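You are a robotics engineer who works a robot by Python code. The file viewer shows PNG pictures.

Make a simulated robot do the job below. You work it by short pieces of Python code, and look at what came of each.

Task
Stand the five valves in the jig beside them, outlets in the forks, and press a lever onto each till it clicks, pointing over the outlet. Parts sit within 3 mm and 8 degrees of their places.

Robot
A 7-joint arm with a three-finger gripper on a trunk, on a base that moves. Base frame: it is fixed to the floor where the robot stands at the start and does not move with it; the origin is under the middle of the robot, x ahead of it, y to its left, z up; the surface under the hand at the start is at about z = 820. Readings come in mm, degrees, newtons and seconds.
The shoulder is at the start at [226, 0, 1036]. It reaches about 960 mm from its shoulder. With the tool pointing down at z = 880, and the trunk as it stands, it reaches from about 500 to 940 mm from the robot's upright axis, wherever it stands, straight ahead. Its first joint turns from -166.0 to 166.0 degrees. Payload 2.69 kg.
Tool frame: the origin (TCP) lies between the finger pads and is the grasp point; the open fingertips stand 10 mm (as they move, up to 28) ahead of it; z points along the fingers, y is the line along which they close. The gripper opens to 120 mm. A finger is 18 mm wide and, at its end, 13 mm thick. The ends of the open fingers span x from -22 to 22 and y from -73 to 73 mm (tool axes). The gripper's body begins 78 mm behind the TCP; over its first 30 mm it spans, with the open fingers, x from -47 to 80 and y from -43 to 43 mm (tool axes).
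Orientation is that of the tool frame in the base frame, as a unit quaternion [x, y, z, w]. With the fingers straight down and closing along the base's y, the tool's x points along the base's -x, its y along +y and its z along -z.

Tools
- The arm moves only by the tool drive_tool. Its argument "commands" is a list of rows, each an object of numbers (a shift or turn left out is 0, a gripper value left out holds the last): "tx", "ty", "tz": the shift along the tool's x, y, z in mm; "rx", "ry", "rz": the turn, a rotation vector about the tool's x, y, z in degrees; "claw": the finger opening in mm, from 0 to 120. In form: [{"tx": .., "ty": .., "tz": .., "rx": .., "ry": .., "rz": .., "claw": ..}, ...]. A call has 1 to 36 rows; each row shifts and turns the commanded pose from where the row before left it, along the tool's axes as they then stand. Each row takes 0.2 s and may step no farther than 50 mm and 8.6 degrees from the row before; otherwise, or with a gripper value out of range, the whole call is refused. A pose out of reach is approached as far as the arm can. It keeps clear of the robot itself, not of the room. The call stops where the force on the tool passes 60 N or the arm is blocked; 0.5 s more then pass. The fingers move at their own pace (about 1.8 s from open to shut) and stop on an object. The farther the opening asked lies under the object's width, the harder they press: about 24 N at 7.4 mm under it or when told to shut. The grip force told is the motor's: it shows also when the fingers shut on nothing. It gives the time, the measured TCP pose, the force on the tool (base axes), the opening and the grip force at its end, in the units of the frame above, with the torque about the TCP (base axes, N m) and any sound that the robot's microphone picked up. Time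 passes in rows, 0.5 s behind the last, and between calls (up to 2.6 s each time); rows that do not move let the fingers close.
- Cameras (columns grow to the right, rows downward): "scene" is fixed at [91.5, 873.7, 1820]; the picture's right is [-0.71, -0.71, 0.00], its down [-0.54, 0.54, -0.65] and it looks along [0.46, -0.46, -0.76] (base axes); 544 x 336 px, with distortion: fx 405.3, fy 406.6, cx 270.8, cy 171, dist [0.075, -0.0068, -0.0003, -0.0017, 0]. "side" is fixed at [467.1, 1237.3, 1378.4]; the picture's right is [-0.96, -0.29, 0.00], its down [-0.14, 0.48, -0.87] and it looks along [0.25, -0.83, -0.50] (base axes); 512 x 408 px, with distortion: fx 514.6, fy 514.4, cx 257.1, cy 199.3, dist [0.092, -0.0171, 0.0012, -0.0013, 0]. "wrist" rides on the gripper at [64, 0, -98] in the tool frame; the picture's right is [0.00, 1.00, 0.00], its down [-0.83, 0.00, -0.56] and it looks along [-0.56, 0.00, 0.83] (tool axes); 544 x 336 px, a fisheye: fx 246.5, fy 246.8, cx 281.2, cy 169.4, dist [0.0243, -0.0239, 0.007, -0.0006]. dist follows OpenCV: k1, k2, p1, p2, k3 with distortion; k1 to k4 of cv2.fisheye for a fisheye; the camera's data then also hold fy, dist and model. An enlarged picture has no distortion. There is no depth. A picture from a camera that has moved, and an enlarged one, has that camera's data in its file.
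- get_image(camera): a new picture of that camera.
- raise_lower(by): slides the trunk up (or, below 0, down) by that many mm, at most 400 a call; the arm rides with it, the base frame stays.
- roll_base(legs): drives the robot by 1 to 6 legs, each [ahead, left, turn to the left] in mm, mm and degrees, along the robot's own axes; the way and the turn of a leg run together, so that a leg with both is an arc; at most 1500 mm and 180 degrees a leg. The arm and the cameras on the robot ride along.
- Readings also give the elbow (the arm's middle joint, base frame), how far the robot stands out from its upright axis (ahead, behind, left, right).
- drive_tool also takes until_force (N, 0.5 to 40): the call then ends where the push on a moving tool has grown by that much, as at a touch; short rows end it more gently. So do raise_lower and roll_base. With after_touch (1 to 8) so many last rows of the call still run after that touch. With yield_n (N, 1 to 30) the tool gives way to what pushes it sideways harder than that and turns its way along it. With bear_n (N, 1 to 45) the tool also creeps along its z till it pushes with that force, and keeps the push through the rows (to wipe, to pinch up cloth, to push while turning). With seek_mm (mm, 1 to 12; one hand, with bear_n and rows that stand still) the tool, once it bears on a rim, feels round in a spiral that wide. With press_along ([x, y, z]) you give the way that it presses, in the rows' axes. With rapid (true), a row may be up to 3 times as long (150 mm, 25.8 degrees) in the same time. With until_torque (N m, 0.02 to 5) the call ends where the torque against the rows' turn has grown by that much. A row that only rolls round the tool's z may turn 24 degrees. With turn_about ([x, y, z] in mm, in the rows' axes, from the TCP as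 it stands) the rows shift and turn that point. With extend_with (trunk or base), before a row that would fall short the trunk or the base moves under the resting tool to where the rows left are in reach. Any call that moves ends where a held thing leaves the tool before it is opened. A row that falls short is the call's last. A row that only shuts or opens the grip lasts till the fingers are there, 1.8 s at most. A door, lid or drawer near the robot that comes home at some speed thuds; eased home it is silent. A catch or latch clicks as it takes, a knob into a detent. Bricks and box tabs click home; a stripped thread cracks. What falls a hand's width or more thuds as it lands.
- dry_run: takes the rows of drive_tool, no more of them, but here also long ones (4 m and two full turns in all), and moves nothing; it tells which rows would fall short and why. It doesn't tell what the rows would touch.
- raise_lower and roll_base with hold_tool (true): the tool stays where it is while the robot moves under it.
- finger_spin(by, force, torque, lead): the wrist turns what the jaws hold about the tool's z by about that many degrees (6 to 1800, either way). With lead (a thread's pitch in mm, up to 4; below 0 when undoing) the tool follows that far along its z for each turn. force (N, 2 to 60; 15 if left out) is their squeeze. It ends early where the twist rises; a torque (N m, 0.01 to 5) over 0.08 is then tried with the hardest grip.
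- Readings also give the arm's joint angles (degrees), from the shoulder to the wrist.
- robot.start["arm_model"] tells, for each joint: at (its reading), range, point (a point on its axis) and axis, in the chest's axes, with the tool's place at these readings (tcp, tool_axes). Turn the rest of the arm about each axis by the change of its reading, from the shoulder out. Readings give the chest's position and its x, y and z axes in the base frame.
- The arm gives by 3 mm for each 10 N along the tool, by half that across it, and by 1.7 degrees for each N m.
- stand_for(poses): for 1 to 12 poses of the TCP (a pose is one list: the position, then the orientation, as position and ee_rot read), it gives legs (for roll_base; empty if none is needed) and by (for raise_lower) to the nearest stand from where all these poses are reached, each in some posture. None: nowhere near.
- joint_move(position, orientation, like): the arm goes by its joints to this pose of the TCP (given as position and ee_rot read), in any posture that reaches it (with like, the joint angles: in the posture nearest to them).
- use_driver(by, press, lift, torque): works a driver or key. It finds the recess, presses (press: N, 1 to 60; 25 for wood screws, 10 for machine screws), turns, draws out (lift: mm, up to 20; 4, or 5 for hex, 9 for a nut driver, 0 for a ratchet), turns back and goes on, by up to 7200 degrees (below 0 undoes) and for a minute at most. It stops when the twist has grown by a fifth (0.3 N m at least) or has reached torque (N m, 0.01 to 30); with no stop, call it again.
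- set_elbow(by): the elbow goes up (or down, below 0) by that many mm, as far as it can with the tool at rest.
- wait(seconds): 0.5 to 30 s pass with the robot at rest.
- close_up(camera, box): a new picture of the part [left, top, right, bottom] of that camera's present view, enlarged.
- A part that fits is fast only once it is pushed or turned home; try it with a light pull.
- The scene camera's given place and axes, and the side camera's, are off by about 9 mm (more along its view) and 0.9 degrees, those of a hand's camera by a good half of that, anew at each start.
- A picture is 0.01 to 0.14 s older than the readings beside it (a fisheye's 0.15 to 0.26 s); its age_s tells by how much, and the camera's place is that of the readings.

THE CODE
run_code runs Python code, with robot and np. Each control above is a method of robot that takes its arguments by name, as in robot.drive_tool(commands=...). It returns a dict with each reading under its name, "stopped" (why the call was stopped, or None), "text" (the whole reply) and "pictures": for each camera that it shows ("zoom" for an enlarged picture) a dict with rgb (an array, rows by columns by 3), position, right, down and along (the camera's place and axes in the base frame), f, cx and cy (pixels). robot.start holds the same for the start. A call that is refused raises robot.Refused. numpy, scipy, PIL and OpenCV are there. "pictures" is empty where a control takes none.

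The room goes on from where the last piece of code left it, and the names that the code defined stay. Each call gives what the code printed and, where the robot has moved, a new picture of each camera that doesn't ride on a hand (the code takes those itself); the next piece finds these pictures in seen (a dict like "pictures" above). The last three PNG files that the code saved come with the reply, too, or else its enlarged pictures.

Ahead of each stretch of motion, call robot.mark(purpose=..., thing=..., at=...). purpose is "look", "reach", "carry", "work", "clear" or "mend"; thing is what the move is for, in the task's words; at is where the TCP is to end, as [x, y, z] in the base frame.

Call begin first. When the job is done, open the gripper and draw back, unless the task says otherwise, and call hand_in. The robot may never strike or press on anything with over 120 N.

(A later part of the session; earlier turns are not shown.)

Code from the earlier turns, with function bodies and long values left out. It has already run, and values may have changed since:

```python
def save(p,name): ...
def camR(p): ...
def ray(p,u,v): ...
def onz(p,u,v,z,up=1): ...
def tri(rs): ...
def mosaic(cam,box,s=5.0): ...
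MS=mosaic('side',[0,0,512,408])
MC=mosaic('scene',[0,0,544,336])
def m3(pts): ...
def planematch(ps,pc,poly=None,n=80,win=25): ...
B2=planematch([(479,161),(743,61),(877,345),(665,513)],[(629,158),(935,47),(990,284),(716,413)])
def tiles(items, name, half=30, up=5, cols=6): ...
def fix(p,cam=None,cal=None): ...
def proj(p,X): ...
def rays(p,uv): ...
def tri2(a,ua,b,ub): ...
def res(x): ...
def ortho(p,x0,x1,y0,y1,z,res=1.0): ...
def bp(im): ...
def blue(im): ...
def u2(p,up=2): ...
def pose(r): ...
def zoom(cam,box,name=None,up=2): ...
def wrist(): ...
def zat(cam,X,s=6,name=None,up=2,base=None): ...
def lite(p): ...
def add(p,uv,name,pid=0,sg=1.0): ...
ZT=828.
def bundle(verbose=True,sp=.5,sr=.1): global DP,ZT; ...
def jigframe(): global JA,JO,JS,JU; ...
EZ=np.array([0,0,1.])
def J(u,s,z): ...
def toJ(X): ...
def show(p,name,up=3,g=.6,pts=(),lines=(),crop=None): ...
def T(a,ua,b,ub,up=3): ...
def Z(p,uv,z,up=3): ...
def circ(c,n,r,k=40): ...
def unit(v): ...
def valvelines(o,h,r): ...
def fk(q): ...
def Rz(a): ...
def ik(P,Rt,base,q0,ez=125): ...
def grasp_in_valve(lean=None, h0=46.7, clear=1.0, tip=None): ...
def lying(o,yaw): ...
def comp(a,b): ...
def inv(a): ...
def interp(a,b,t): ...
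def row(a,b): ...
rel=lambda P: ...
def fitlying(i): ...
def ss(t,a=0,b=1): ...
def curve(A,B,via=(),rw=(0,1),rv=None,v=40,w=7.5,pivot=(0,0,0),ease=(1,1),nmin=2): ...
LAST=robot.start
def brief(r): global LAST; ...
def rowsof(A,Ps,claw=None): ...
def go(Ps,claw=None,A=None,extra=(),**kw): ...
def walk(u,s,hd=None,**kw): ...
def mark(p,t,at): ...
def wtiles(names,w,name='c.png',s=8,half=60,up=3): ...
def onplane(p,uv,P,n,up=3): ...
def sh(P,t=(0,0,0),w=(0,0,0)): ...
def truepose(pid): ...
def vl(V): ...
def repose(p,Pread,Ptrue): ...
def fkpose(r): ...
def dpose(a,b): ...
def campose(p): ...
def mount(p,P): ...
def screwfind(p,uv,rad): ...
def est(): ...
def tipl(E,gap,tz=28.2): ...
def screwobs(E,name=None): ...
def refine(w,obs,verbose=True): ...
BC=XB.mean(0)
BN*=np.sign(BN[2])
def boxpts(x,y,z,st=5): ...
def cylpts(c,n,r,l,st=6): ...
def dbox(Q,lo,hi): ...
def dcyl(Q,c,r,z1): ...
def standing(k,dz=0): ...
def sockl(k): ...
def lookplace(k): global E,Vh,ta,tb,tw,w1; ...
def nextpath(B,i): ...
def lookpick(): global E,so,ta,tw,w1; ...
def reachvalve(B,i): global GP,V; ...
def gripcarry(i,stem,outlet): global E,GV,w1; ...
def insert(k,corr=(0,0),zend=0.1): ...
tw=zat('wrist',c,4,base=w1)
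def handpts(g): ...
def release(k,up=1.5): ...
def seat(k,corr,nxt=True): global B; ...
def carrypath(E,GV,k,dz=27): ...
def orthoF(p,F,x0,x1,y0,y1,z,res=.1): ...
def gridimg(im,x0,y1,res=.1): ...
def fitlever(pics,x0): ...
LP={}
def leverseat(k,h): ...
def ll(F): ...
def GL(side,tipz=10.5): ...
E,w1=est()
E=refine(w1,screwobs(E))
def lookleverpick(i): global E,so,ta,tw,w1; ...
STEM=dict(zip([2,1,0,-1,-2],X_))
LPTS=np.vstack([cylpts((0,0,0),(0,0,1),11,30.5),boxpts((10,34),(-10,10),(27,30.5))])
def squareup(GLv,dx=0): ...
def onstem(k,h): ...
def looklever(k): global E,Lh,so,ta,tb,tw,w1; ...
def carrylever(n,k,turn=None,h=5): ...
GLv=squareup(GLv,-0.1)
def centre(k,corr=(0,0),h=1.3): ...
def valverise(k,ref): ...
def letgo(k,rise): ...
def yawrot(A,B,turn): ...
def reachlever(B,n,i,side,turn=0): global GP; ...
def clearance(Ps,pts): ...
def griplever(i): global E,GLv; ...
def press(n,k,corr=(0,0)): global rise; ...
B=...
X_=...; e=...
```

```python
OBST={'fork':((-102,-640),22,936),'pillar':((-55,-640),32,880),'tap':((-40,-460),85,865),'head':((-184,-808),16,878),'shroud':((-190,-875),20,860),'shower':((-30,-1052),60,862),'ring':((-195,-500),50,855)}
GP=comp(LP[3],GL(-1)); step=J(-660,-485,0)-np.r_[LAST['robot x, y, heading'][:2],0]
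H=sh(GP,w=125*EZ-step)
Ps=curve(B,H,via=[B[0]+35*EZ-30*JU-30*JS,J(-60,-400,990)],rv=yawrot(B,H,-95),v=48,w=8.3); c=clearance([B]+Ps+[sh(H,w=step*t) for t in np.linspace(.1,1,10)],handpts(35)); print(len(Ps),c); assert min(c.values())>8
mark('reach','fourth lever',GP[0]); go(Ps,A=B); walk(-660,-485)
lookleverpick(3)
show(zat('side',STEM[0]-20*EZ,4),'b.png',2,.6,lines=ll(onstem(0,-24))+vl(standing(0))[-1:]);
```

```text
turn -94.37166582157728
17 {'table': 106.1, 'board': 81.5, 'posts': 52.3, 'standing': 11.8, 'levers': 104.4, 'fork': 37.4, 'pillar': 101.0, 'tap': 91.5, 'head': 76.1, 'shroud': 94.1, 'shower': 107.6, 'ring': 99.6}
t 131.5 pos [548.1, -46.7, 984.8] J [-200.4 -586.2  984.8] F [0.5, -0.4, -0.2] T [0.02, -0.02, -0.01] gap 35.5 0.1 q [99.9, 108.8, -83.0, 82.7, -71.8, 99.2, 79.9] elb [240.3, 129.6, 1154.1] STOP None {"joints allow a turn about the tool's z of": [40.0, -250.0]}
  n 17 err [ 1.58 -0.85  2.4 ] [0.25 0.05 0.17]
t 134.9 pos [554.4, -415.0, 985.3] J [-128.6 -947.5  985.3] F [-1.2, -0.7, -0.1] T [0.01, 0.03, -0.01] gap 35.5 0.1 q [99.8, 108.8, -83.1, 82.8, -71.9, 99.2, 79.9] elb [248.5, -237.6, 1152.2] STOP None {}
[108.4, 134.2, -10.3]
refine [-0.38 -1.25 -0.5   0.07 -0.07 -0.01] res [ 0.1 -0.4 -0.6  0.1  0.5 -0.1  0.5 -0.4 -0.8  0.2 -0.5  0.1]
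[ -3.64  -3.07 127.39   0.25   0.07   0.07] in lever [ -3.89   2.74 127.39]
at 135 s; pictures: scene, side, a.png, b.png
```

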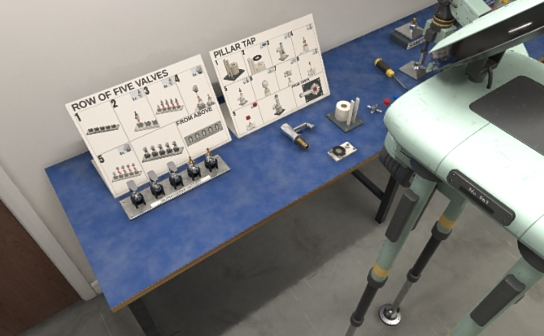

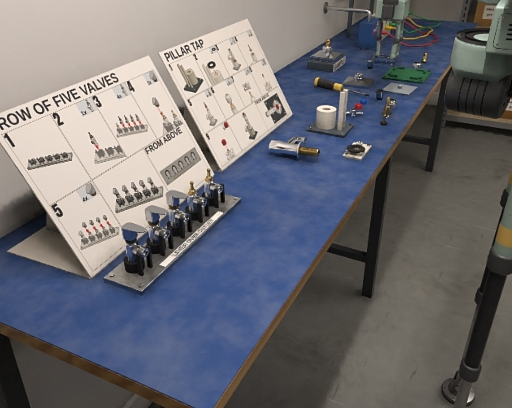

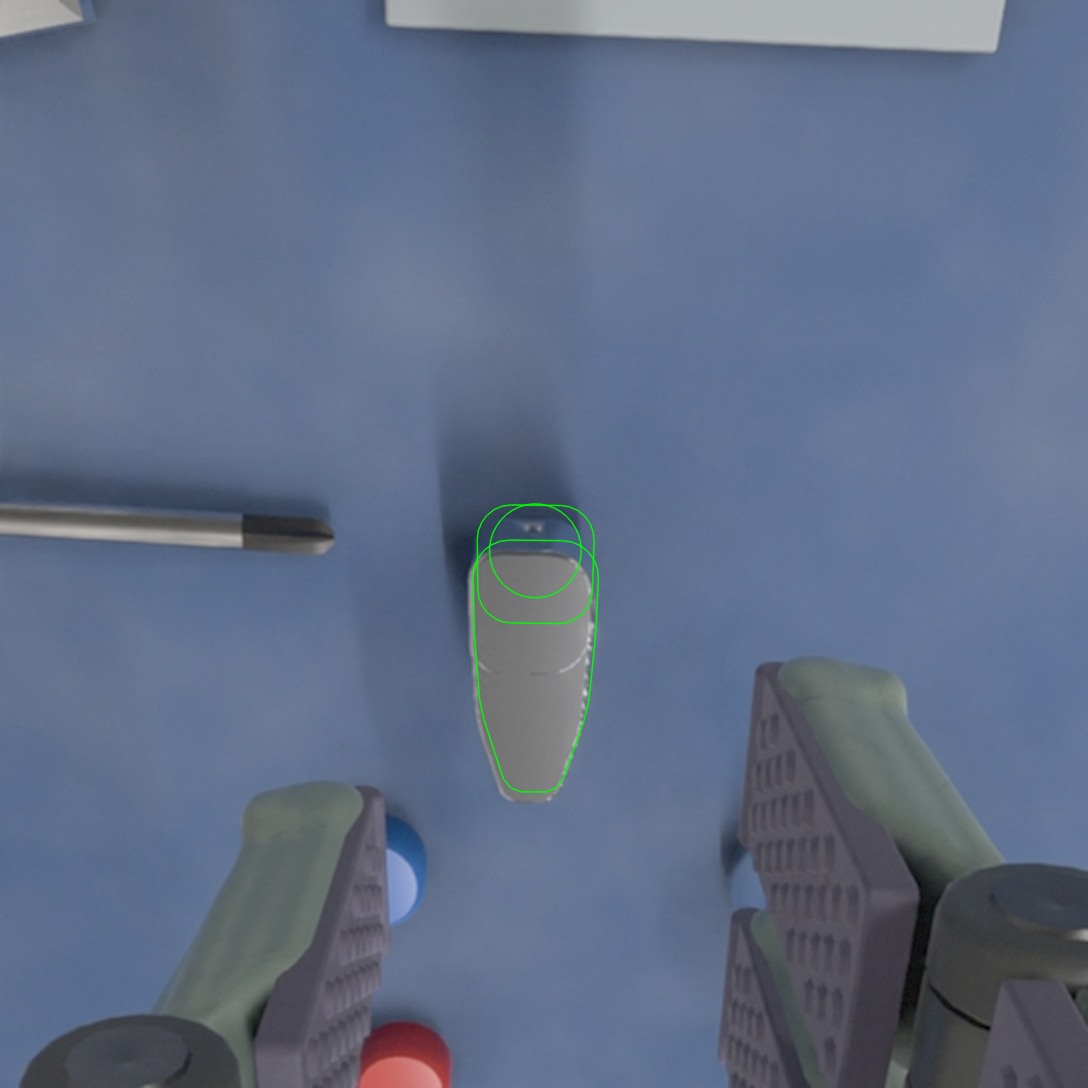

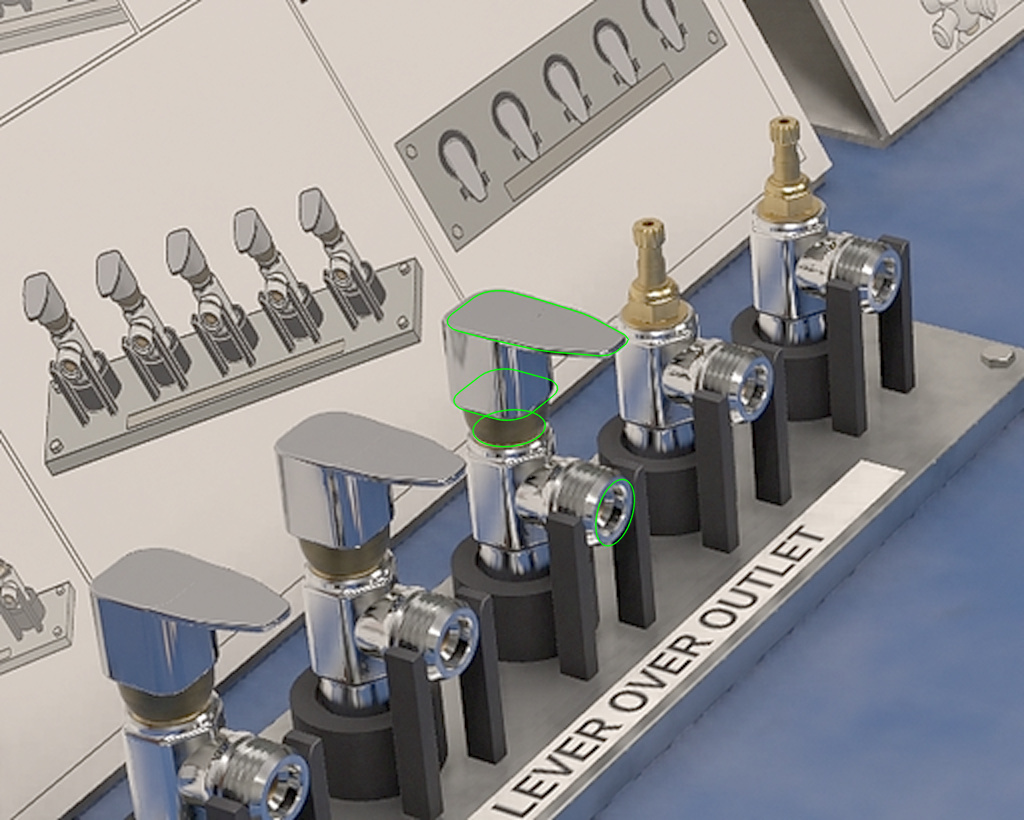

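```python
def refitlever(i,side):
    global GP
    x=fitlever([mount(tw,E)],[*LP[i][0][:2],np.degrees(np.arctan2(LP[i][1][1,0],LP[i][1][0,0]))]); N=(np.r_[x[:2],ZT],Rz(x[2])); print('refit',dpose(N,LP[i]))
    LP[i]=N; GP=comp(N,GL(side)); show(mount(tw,E),'a.png',2,.6,lines=ll(N))
refitlever(3,-1)
go(curve(E,sh(GP,w=14*EZ),via=[GP[0]+70*EZ],v=35),claw=32,A=E); lookleverpick(3); refitlever(3,-1)
```

```text
refit [1.28 1.84 0.   0.   0.   0.41]
t 136.5 pos [560.1, -411.3, 870.1] J [-123.6 -942.9  870.1] F [-0.3, -0.1, 0.4] T [0.02, -0.01, 0.02] gap 32.1 0.0 q [101.1, 101.1, -90.4, 90.4, -79.0, 89.5, 83.2] elb [234.8, -245.1, 1102.4] STOP None {"joints allow a turn about the tool's z of": [90.0, -250.0]}
  n 6 err [ 1.16  0.05 -1.3 ] [0.   0.   0.08]
refine [-1.44 -1.03  0.37 -0.04 -0.05  0.03] res [ 0.  -0.1 -0.7  0.2  0.2 -0.   0.  -0.2 -0.4  0.1]
[-0.28 -0.99 13.06 -0.04 -0.05  0.11] in lever [-1.03  0.03 13.06]
refit [-1.12 -2.41  0.    0.    0.   -0.57]
at 136 s; pictures: scene, side, a.png
```

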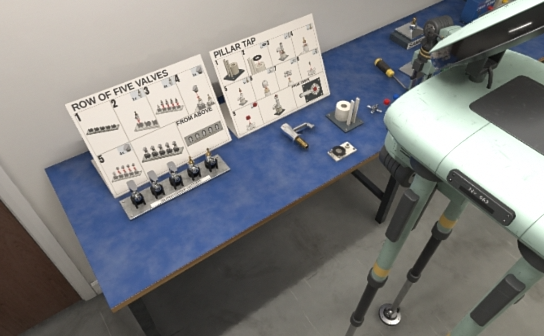

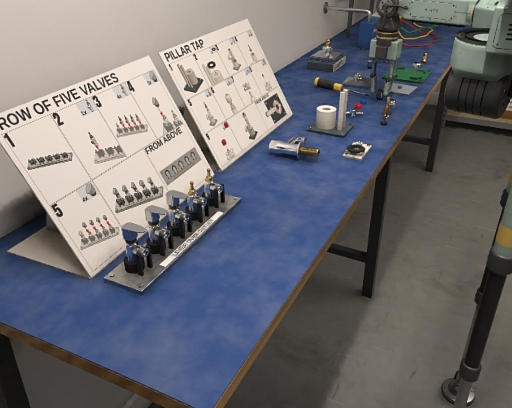

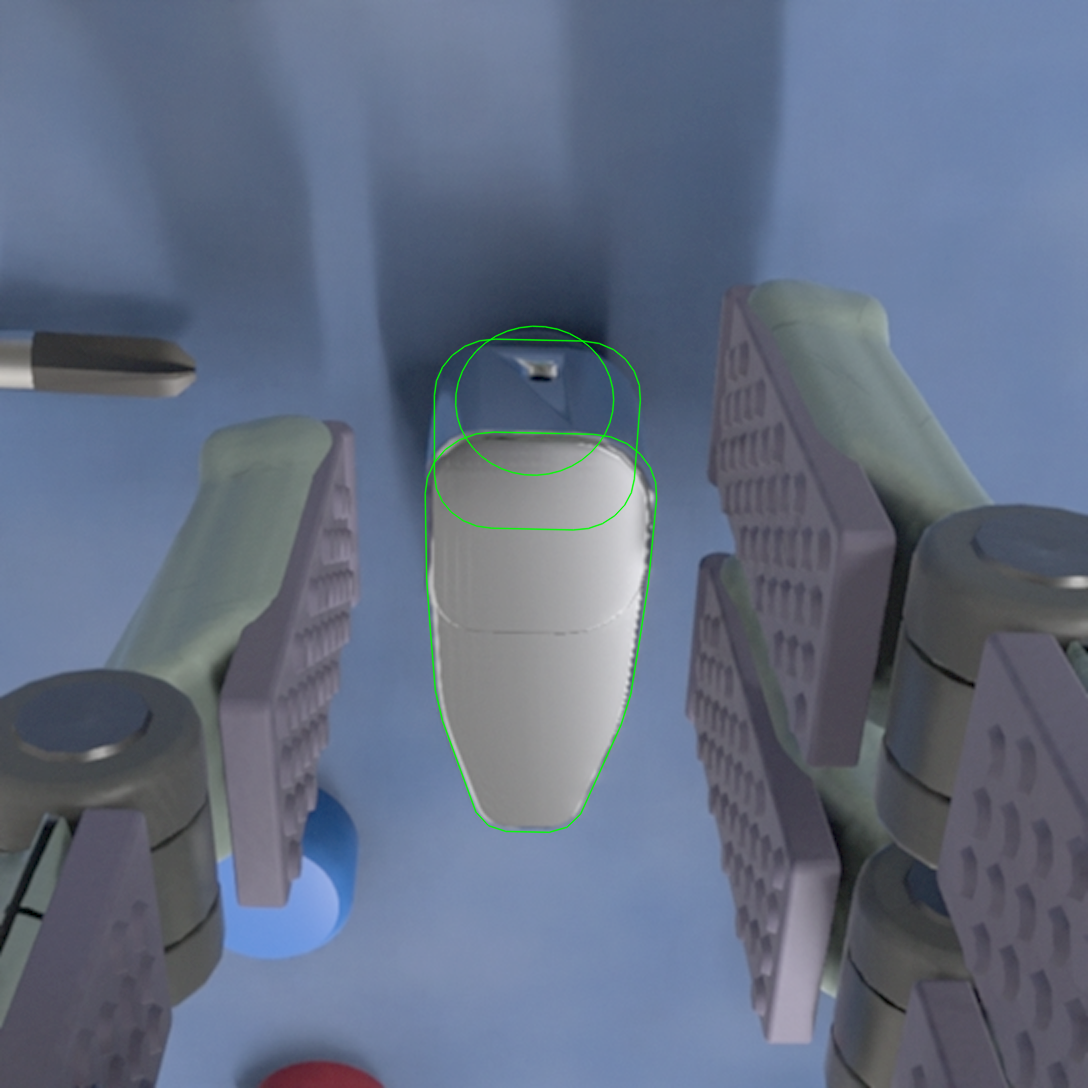

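```python
LP[3]=sh(LP[3],(.3,0,0)); GP=comp(LP[3],GL(-1))
griplever(3)
Bk=comp(onstem(-1,6),GLv); pv=inv(GLv)[0]; a=LP[3][0]; b=STEM[-1]
Ps=curve(E,Bk,via=[np.r_[a[:2],1040],J(-130,-650,1000),J(-70,-200,960),np.r_[b[:2],960],np.r_[b[:2],945]],pivot=pv,rw=(0.03,.8),rv=yawrot(E,Bk,95),v=48,w=8.3)
c1,c2=clearance([sh(E,w=(0,0,8))]+Ps[1:],handpts(22)),clearance([sh(E,w=(0,0,8))]+Ps[1:],(LPTS-GLv[0])@GLv[1]); print(len(Ps),c1,c2); assert min(*c1.values(),*c2.values())>5 and c2['fork']>18
mark('carry','fourth lever',comp(onstem(-1,0),GLv)[0]); go(Ps,A=E); looklever(-1)
```

```text
t 138.0 pos [558.8, -413.0, 857.7] J [-124.6 -944.8  857.7] F [0.0, 0.1, 0.8] T [0.02, 0.0, 0.0] gap 21.2 23.9 q [101.2, 100.2, -91.4, 90.7, -79.8, 88.5, 84.2] elb [230.8, -248.4, 1098.1] STOP None {"joints allow a turn about the tool's z of": [90.0, -250.0]}
  n 5 err [0.9  0.46 0.3 ] [ 0.  -0.  -0.4]
refine [-1.05 -0.37 -0.29 -0.04 -0.06  0.01] res [-0.  -0.1 -0.5  0.1  0.1  0.3  0.2 -0.2 -0.1 -0.3 -0.2 -0.3 -0.1  0.3]
[-0.15  0.09  0.01 -0.04 -0.06 -0.4 ] in lever [0.05 0.17 0.01]
turn 94.9983119359491
23 {'table': 29.1, 'board': 81.2, 'posts': 51.4, 'standing': 17.5, 'levers': 272.3, 'fork': 53.3, 'pillar': 109.7, 'tap': 117.9, 'head': 79.0, 'shroud': 39.3, 'shower': 61.2, 'ring': 137.8} {'table': 18.8, 'board': 85.6, 'posts': 42.5, 'standing': 8.7, 'levers': 315.1, 'fork': 43.2, 'pillar': 100.7, 'tap': 109.1, 'head': 84.1, 'shroud': 46.7, 'shower': 74.0, 'ring': 133.3}
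t 143.0 pos [847.3, 433.9, 954.0] J [  8.3 -60.  954. ] F [0.8, 0.2, -0.2] T [0.04, 0.01, 0.03] gap 21.2 23.7 q [-9.0, 106.7, -89.6, 67.4, -74.4, 96.8, 77.1] elb [677.7, 120.8, 1137.9] STOP None {"joints allow a turn about the tool's z of": [100.0, -250.0]}
  n 23 err [-1.61  2.6   1.56] [-0.09  0.26  0.17]
refine [ 0.91  0.31 -1.58  0.03  0.02 -0.03] res [ 0.7  0.1  0.5 -0.4  0.5  0.6 -0.7 -0.2  0.1 -0.3 -0.6 -0.1 -0.9 -0.4]
lever-stem u,s,z [-1.39  2.67  5.98] [-0.06  0.28  0.15]
at 143 s; pictures: scene, side, a.png, b.png, c.png
```

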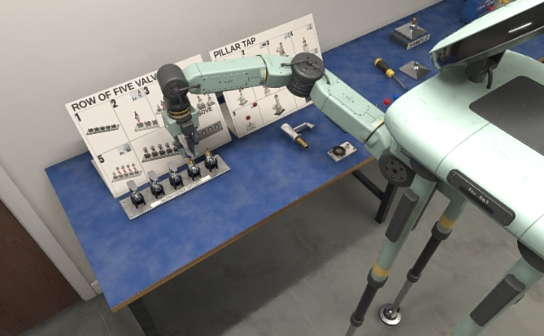

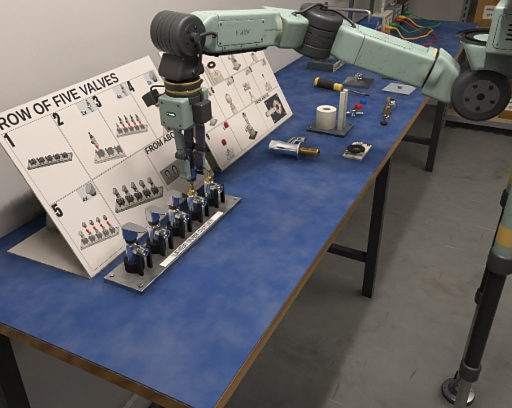

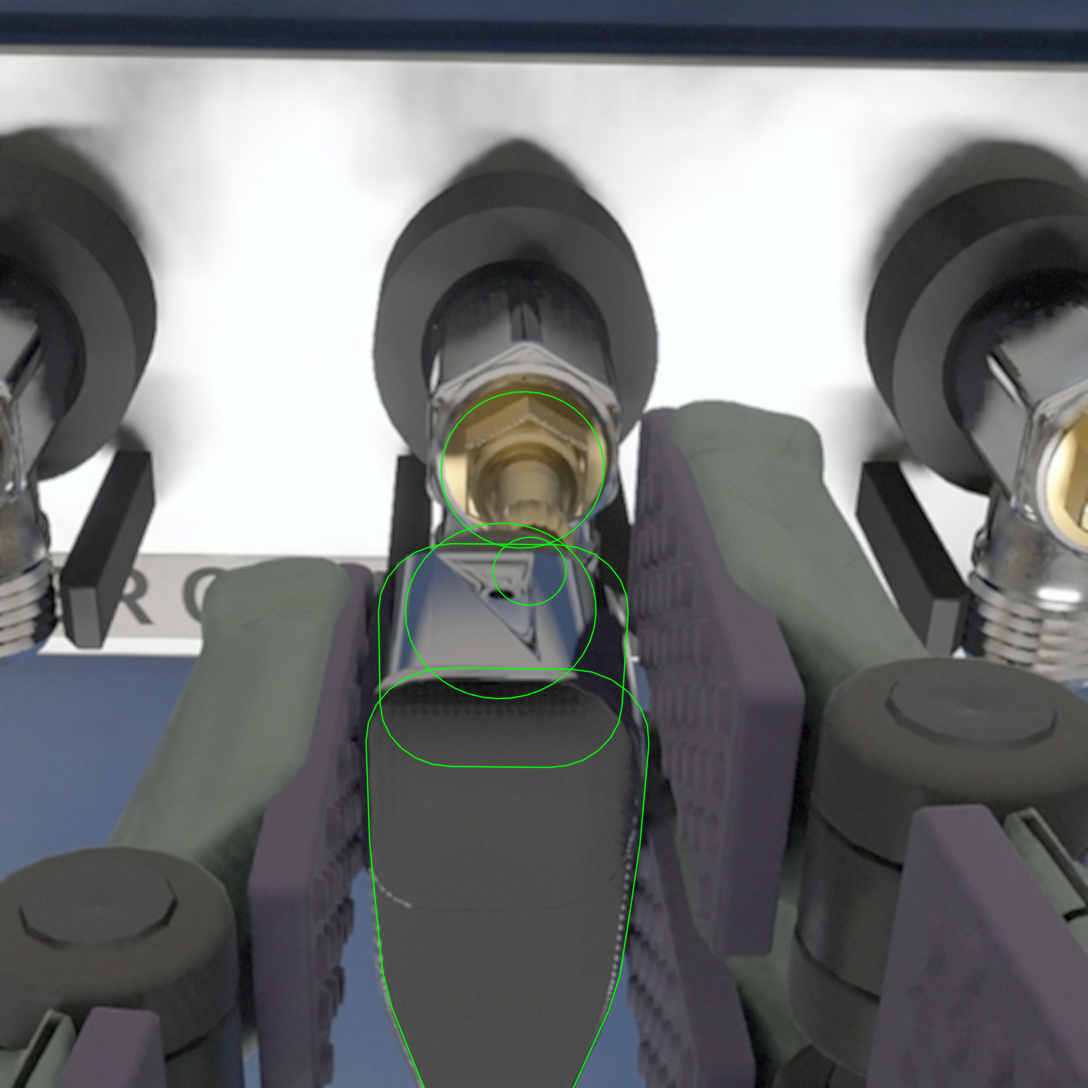

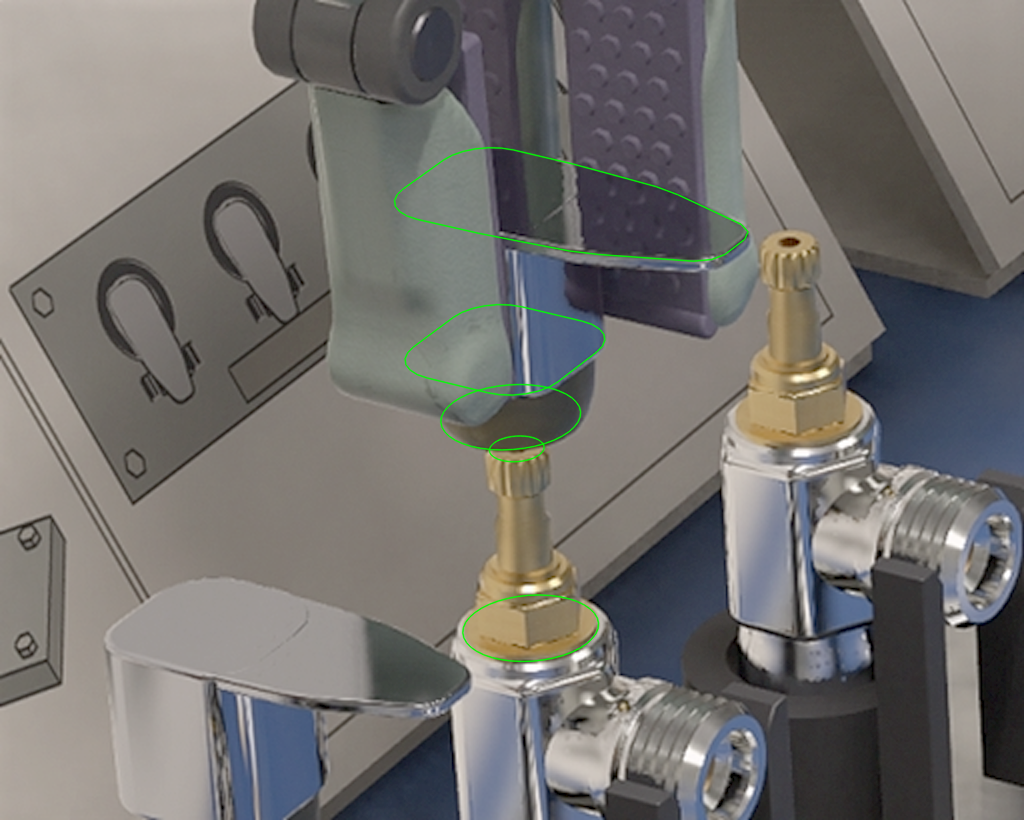

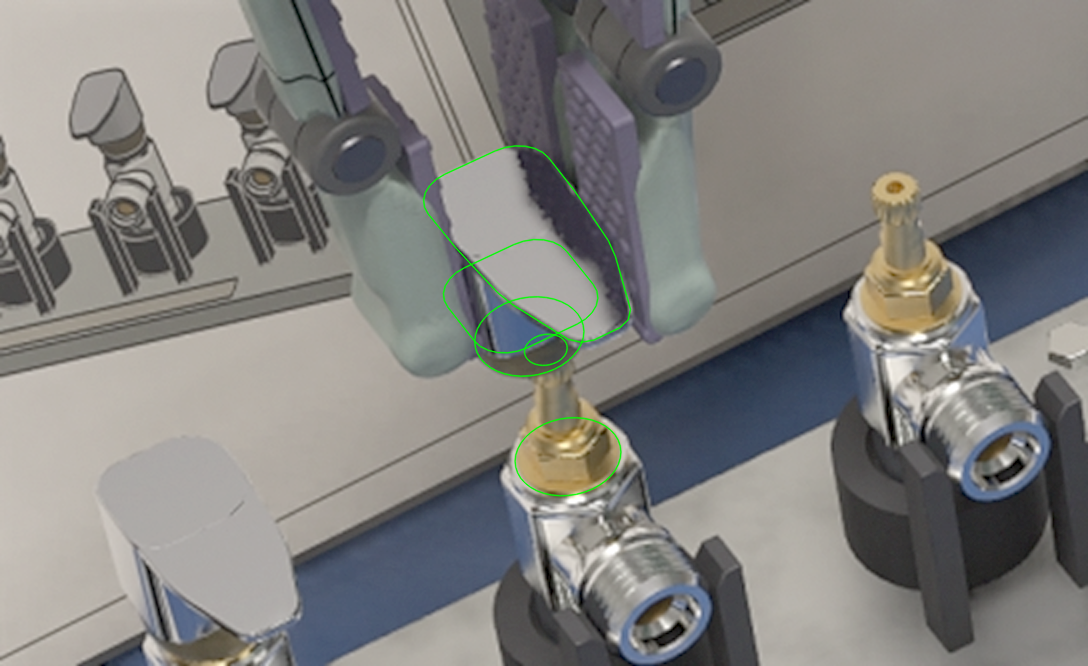

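```python
centre(-1,(-0.3,-0.3),h=1.8)
d=(toJ(Lh[0])-toJ(STEM[-1]))[:2]+[-0.5,0]
if np.linalg.norm(d)<1.1: press(3,-1,(-0.5,0))
```

```text
t 143.8 pos [849.5, 429.6, 948.4] J [ 11.2 -63.8 948.4] F [-0.2, 0.5, -0.2] T [0.02, 0.0, 0.02] gap 21.2 23.7 q [-8.4, 106.4, -89.8, 68.0, -74.6, 96.4, 77.0] elb [679.1, 116.5, 1132.3] STOP None {"joints allow a turn about the tool's z of": [100.0, -250.0]}
  n 2 err [ 0.24 -1.94  0.16] [-0.09  0.26  0.17]
refine [ 0.12  0.88 -0.27  0.    0.02 -0.03] res [ 0.7  0.1  0.6 -0.2  0.6  0.8 -0.8 -0.1 -0.2 -0.4  0.1 -0.6 -0.5 -0.4 -0.7 -0.7]
lever-stem u,s,z [ 0.67 -0.77  1.69] [-0.08  0.28  0.14]
t 145.7 pos [849.0, 432.0, 925.9] J [ 10.3 -61.6 925.9] F [0.4, -1.4, -0.1] T [-0.03, 0.01, 0.01] gap 21.2 24.3 q [-7.6, 104.9, -90.7, 70.2, -75.7, 94.1, 78.0] elb [679.5, 111.8, 1126.9] STOP None {"joints allow a turn about the tool's z of": [100.0, -250.0]}
  n 8 err [-0.4   0.8  -0.04] [ 0.11 -0.1   0.17]
refine [ 0.07 -0.45  0.03  0.13  0.   -0.  ] res [ 0.5  0.4  0.5 -0.3  0.6  0.9 -0.9 -0.1  0.  -0.7 -0.3 -0.4 -0.9 -0.7]
lever-stem u,s,z [  0.15   0.45 -20.51] [ 0.24 -0.1   0.17]
t 147.6 pos [848.8, 431.1, 923.4] J [ 10.3 -62.5 923.4] F [0.9, -0.4, 18.9] T [-0.07, -0.02, 0.03] gap 21.2 23.5 q [-7.4, 104.6, -90.9, 70.7, -76.1, 93.4, 78.2] elb [678.9, 111.5, 1122.4] STOP None {"joints allow a turn about the tool's z of": [100.0, -250.0], 'heard': 'snap'}
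  n 8 err [-0.27 -0.45  9.96] [ 0.31 -0.27  0.  ]
refine [ 0.24 -0.19 -0.97 -0.08 -0.05  0.  ] res [ 0.6  0.   0.4 -0.2  0.8  0.7 -1.5 -0.   0.1 -0.8 -0.  -0.2 -0.6 -0.6]
lever-stem u,s,z [  0.42   0.   -24.01] [ 0.47 -0.42  0.18]
t 148.6 pos [848.8, 432.0, 924.5] J [ 10.1 -61.6 924.5] F [0.9, 0.3, -0.9] T [-0.05, 0.0, -0.03] gap 21.2 23.7 q [-7.5, 104.8, -90.8, 70.3, -75.8, 94.0, 78.0] elb [682.3, 112.5, 1124.8] STOP None {"joints allow a turn about the tool's z of": [100.0, -250.0]}
  n 3 err [-0.24  1.09 -9.43] [-0.12  0.41 -0.  ]
refine [ 0.44 -0.79 -0.47  0.   -0.08 -0.02] res [ 0.4 -0.1 -0.1 -0.1  0.6  0.4 -0.8 -0.2 -0.1 -0.1  0.  -0.4  0.   0.4 -0.5 -0.3]
lever-stem u,s,z [  0.35   0.22 -22.41] [ 0.35 -0.09  0.16]
valve rose 1.8 match 0.96
at 149 s; pictures: scene, side, b.png, c.png, d.png
```

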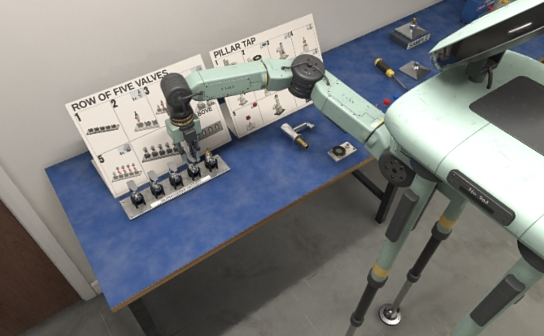

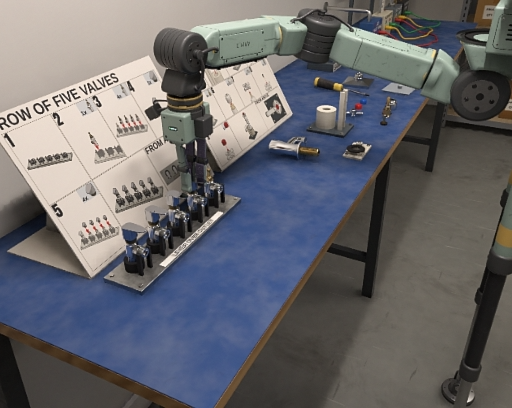

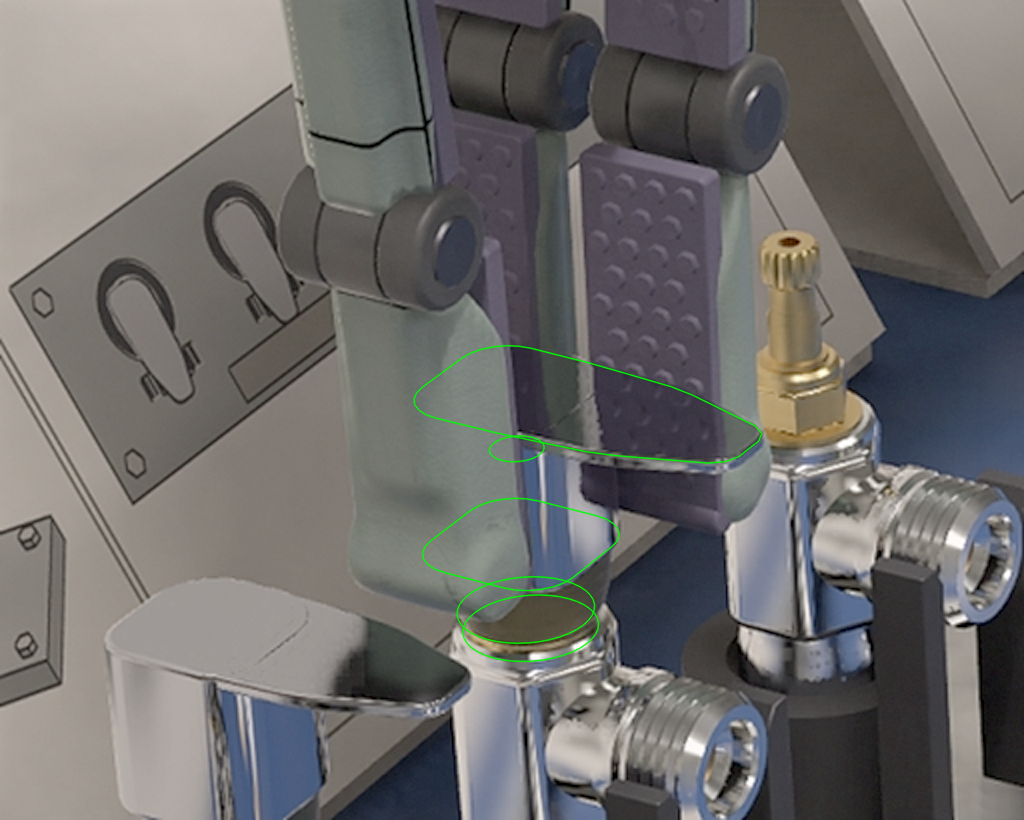

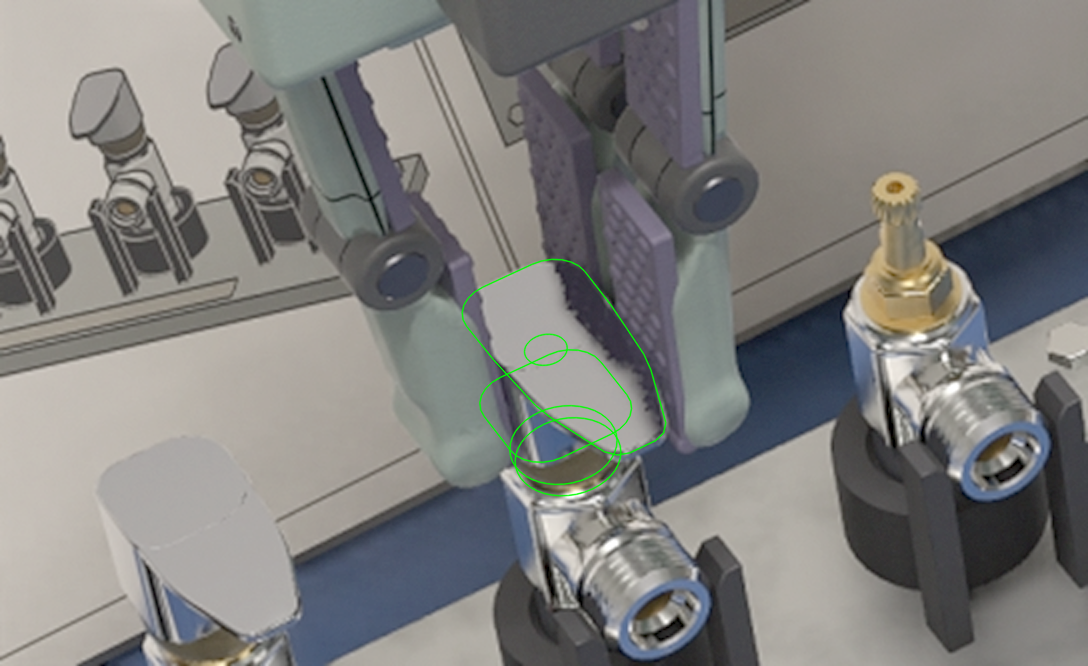

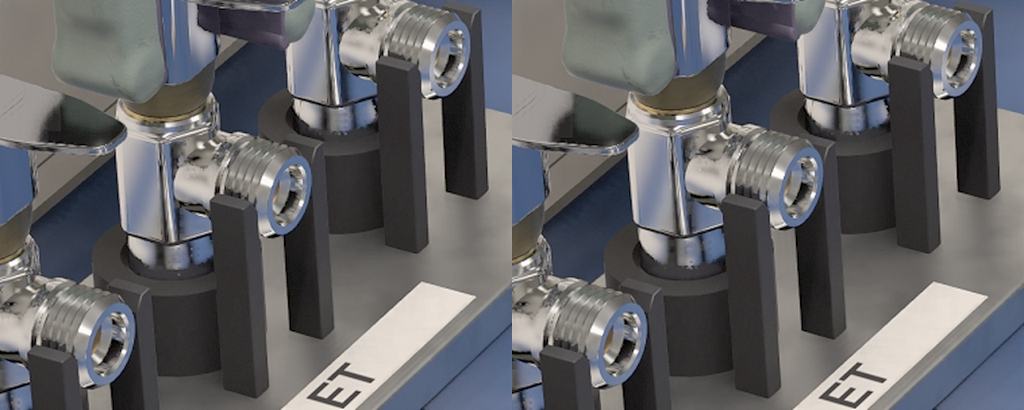

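```python
B=letgo(-1,rise)
XB2,_=tri2(fix(MS),B2[0],fix(MC),B2[1]); print('board2 vs board1 plane',((XB2-BC)@BN).mean())
OBST['sample']=((155,-1250),75,920)
GP=comp(LP[4],GL(1)); step=J(-660,-830,0)-np.r_[LAST['robot x, y, heading'][:2],0]
H=sh(GP,w=70*EZ-step)
Ps=curve(B,H,via=[B[0]+35*EZ-10*JU-40*JS,J(-40,-600,1010)],rv=yawrot(B,H,17),v=48,w=8.3); c=clearance([B]+Ps+[sh(H,w=step*t) for t in np.linspace(.1,1,10)],handpts(35)); print(len(Ps),c); assert min(c.values())>8
mark('reach','fifth lever',GP[0]); go(Ps,A=B); walk(-660,-830)
lookleverpick(4)
show(zat('side',STEM[-1]-20*EZ,4),'b.png',2,.6,lines=ll(onstem(-1,-24))+vl(standing(-1))[-1:]); show(w1,'c.png',2,.7);
```

```text
t 150.7 pos [848.4, 431.1, 953.2] J [  9.9 -62.6 953.2] F [-0.4, 0.4, 0.2] T [0.0, -0.01, -0.02] gap 35.2 0.0 q [-8.2, 106.9, -89.6, 68.4, -74.3, 96.3, 77.7] elb [677.7, 115.4, 1138.7] STOP None {"joints allow a turn about the tool's z of": [100.0, -250.0]}
board2 vs board1 plane 9.668729631565455
turn 17.404491209659206
21 {'table': 80.4, 'board': 82.0, 'posts': 52.9, 'standing': 11.2, 'levers': 49.4, 'fork': 44.7, 'pillar': 59.1, 'tap': 84.5, 'head': 144.9, 'shroud': 152.7, 'shower': 37.1, 'ring': 147.3, 'sample': 48.1}
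t 155.4 pos [675.5, -417.3, 930.3] J [  -9.  -928.2  930.3] F [1.2, 0.5, -0.7] T [-0.05, 0.0, 0.0] gap 35.2 0.1 q [81.6, 100.4, -83.7, 70.3, -82.3, 99.1, -27.4] elb [355.2, -264.2, 1102.9] STOP None {"joints allow a turn about the tool's z of": [200.0, -140.0]}
  n 21 err [-5.26  2.56  2.9 ] [-0.11 -0.01 -0.41]
t 158.7 pos [623.0, -751.1, 929.6] J [   -1.1 -1266.    929.6] F [0.1, 1.3, -0.4] T [-0.01, 0.03, -0.01] gap 35.2 0.1 q [81.6, 100.4, -83.7, 70.4, -82.4, 99.1, -27.3] elb [301.2, -595.4, 1103.0] STOP None {}
[55.1, -200.5, -9.9]
refine [-0.67 -1.88  0.46  0.14  0.06  0.04] res [ 0.7  0.3  0.1  0.   1.   0.8 -0.1 -0.5 -2.4 -1. ]
[-2.45  5.39 72.66 -0.07 -0.18 -0.02] in lever [-1.75  5.66 72.66]
at 159 s; pictures: scene, side, a.png, b.png, c.png
```

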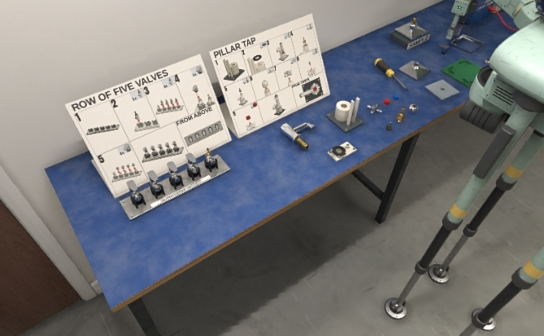

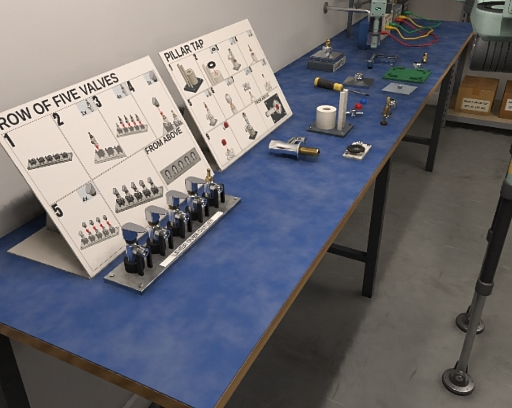

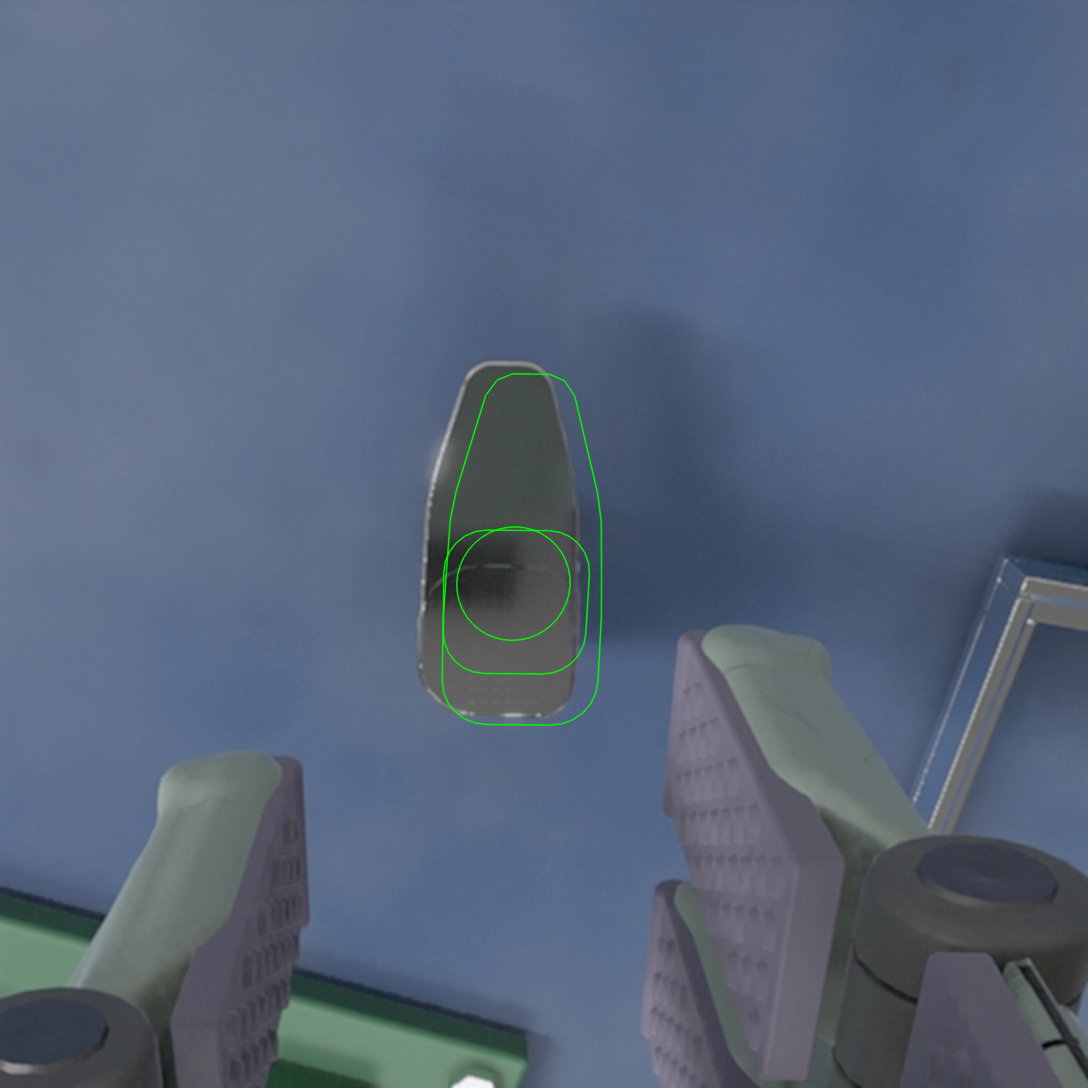

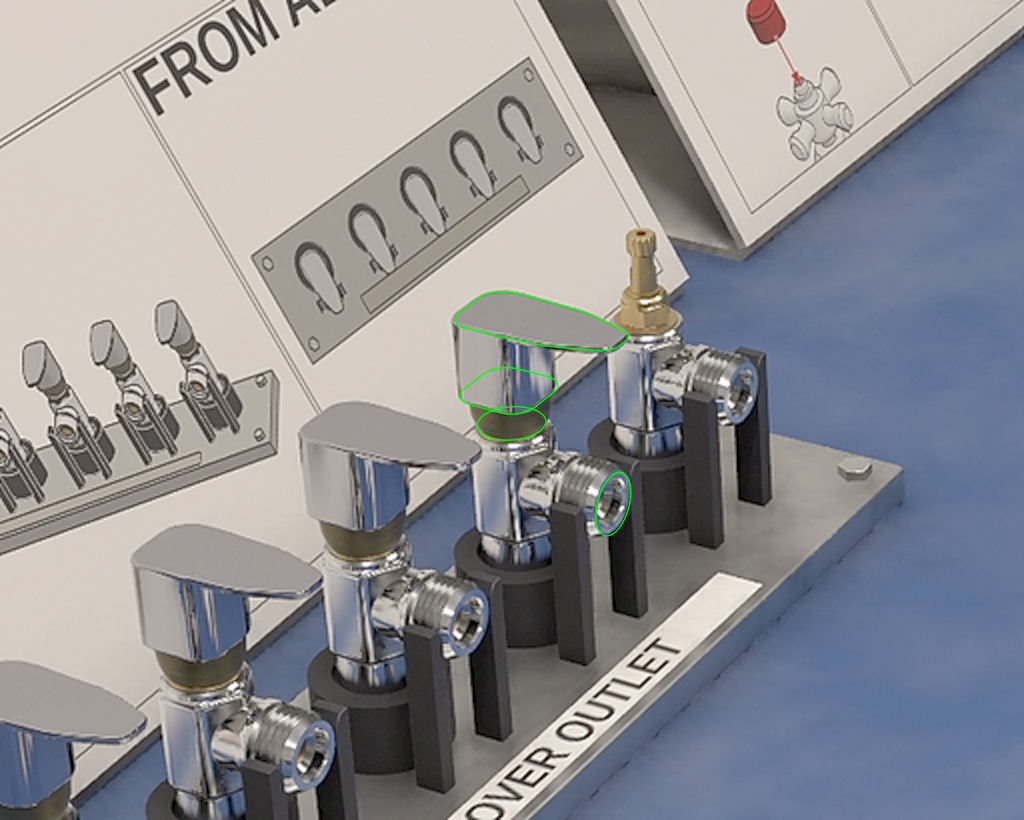

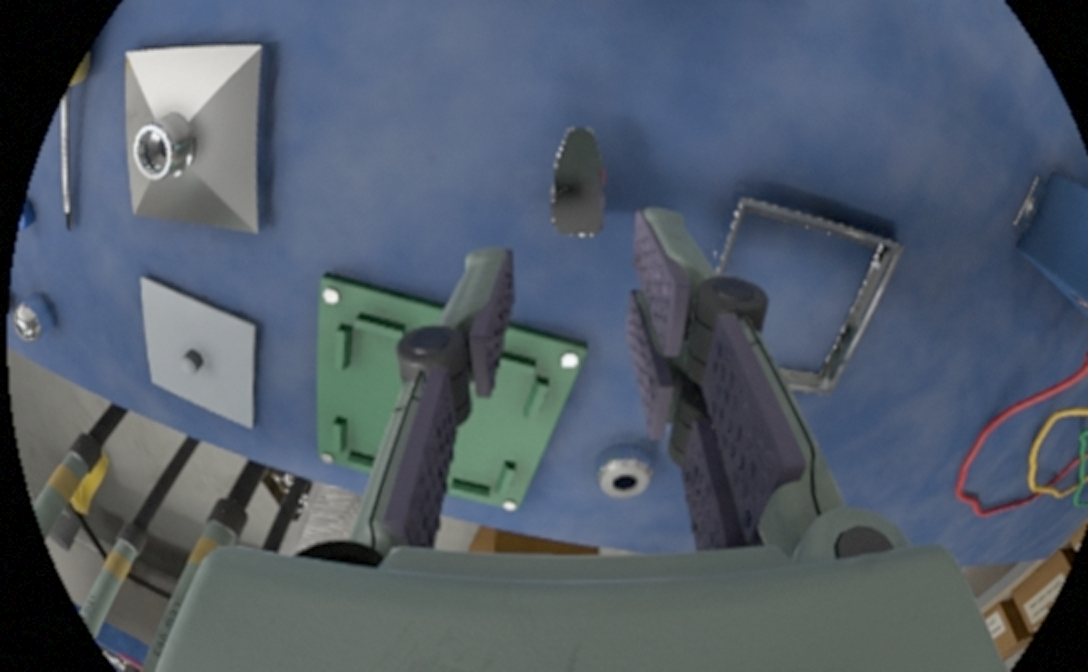

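```python
lookleverpick(4)
refitlever(4,1)
```

```text
refine [-0.66 -1.88  0.46  0.14  0.06  0.05] res [ 0.7  0.3  0.   0.1  1.   0.8 -0.2 -0.6 -2.4 -1. ]
[-2.45  5.39 72.65 -0.07 -0.18 -0.02] in lever [-1.74  5.66 72.65]
refit [ 0.9   3.15  0.    0.    0.   -0.37]
at 159 s; pictures: a.png
```

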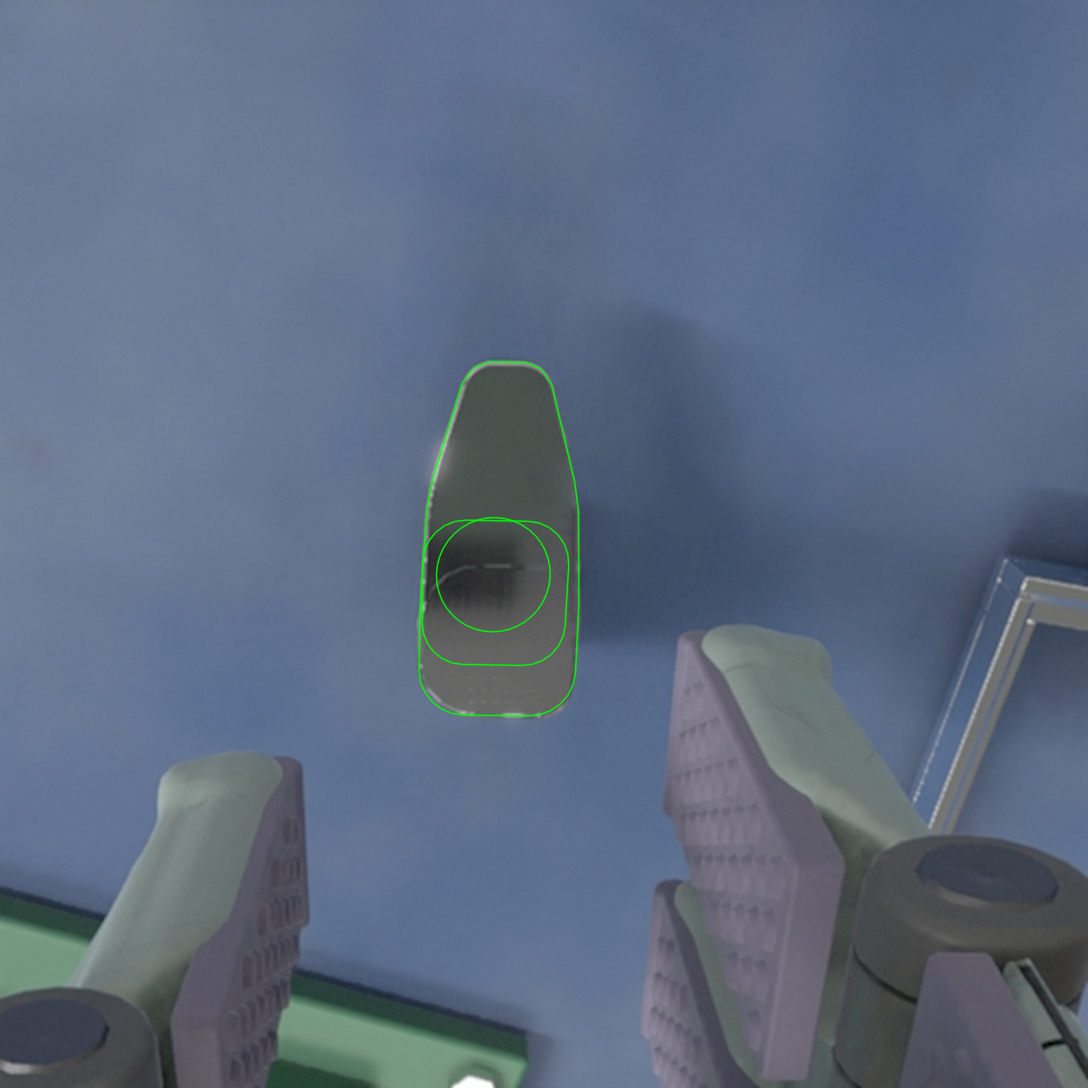

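```python
go(curve(E,sh(GP,w=14*EZ),via=[GP[0]+45*EZ],v=30),A=E); lookleverpick(4); refitlever(4,1)
```

```text
t 160.1 pos [627.1, -754.5, 872.8] J [    3.5 -1268.6   872.8] F [0.0, -0.1, 0.3] T [0.0, 0.01, 0.0] gap 35.2 0.1 q [81.9, 96.2, -87.0, 72.1, -85.3, 94.7, -26.2] elb [297.5, -600.1, 1075.0] STOP None {"joints allow a turn about the tool's z of": [200.0, -140.0]}
  n 5 err [1.41 0.72 1.4 ] [-0.11 -0.01 -0.27]
refine [-1.93 -1.91 -2.15  0.06 -0.05  0.12] res [ 0.2 -0.1 -0.3 -0.4  0.6  0.4 -0.3 -0.6 -0.4  0.  -0.4 -0.3  0.4  0.7 -0.5 -0.2]
[-0.51 -1.19 13.25 -0.05 -0.05 -0.14] in lever [-0.65 -1.11 13.25]
refit [-0.77 -3.11  0.    0.    0.    0.01]
at 160 s; pictures: scene, side, a.png
```

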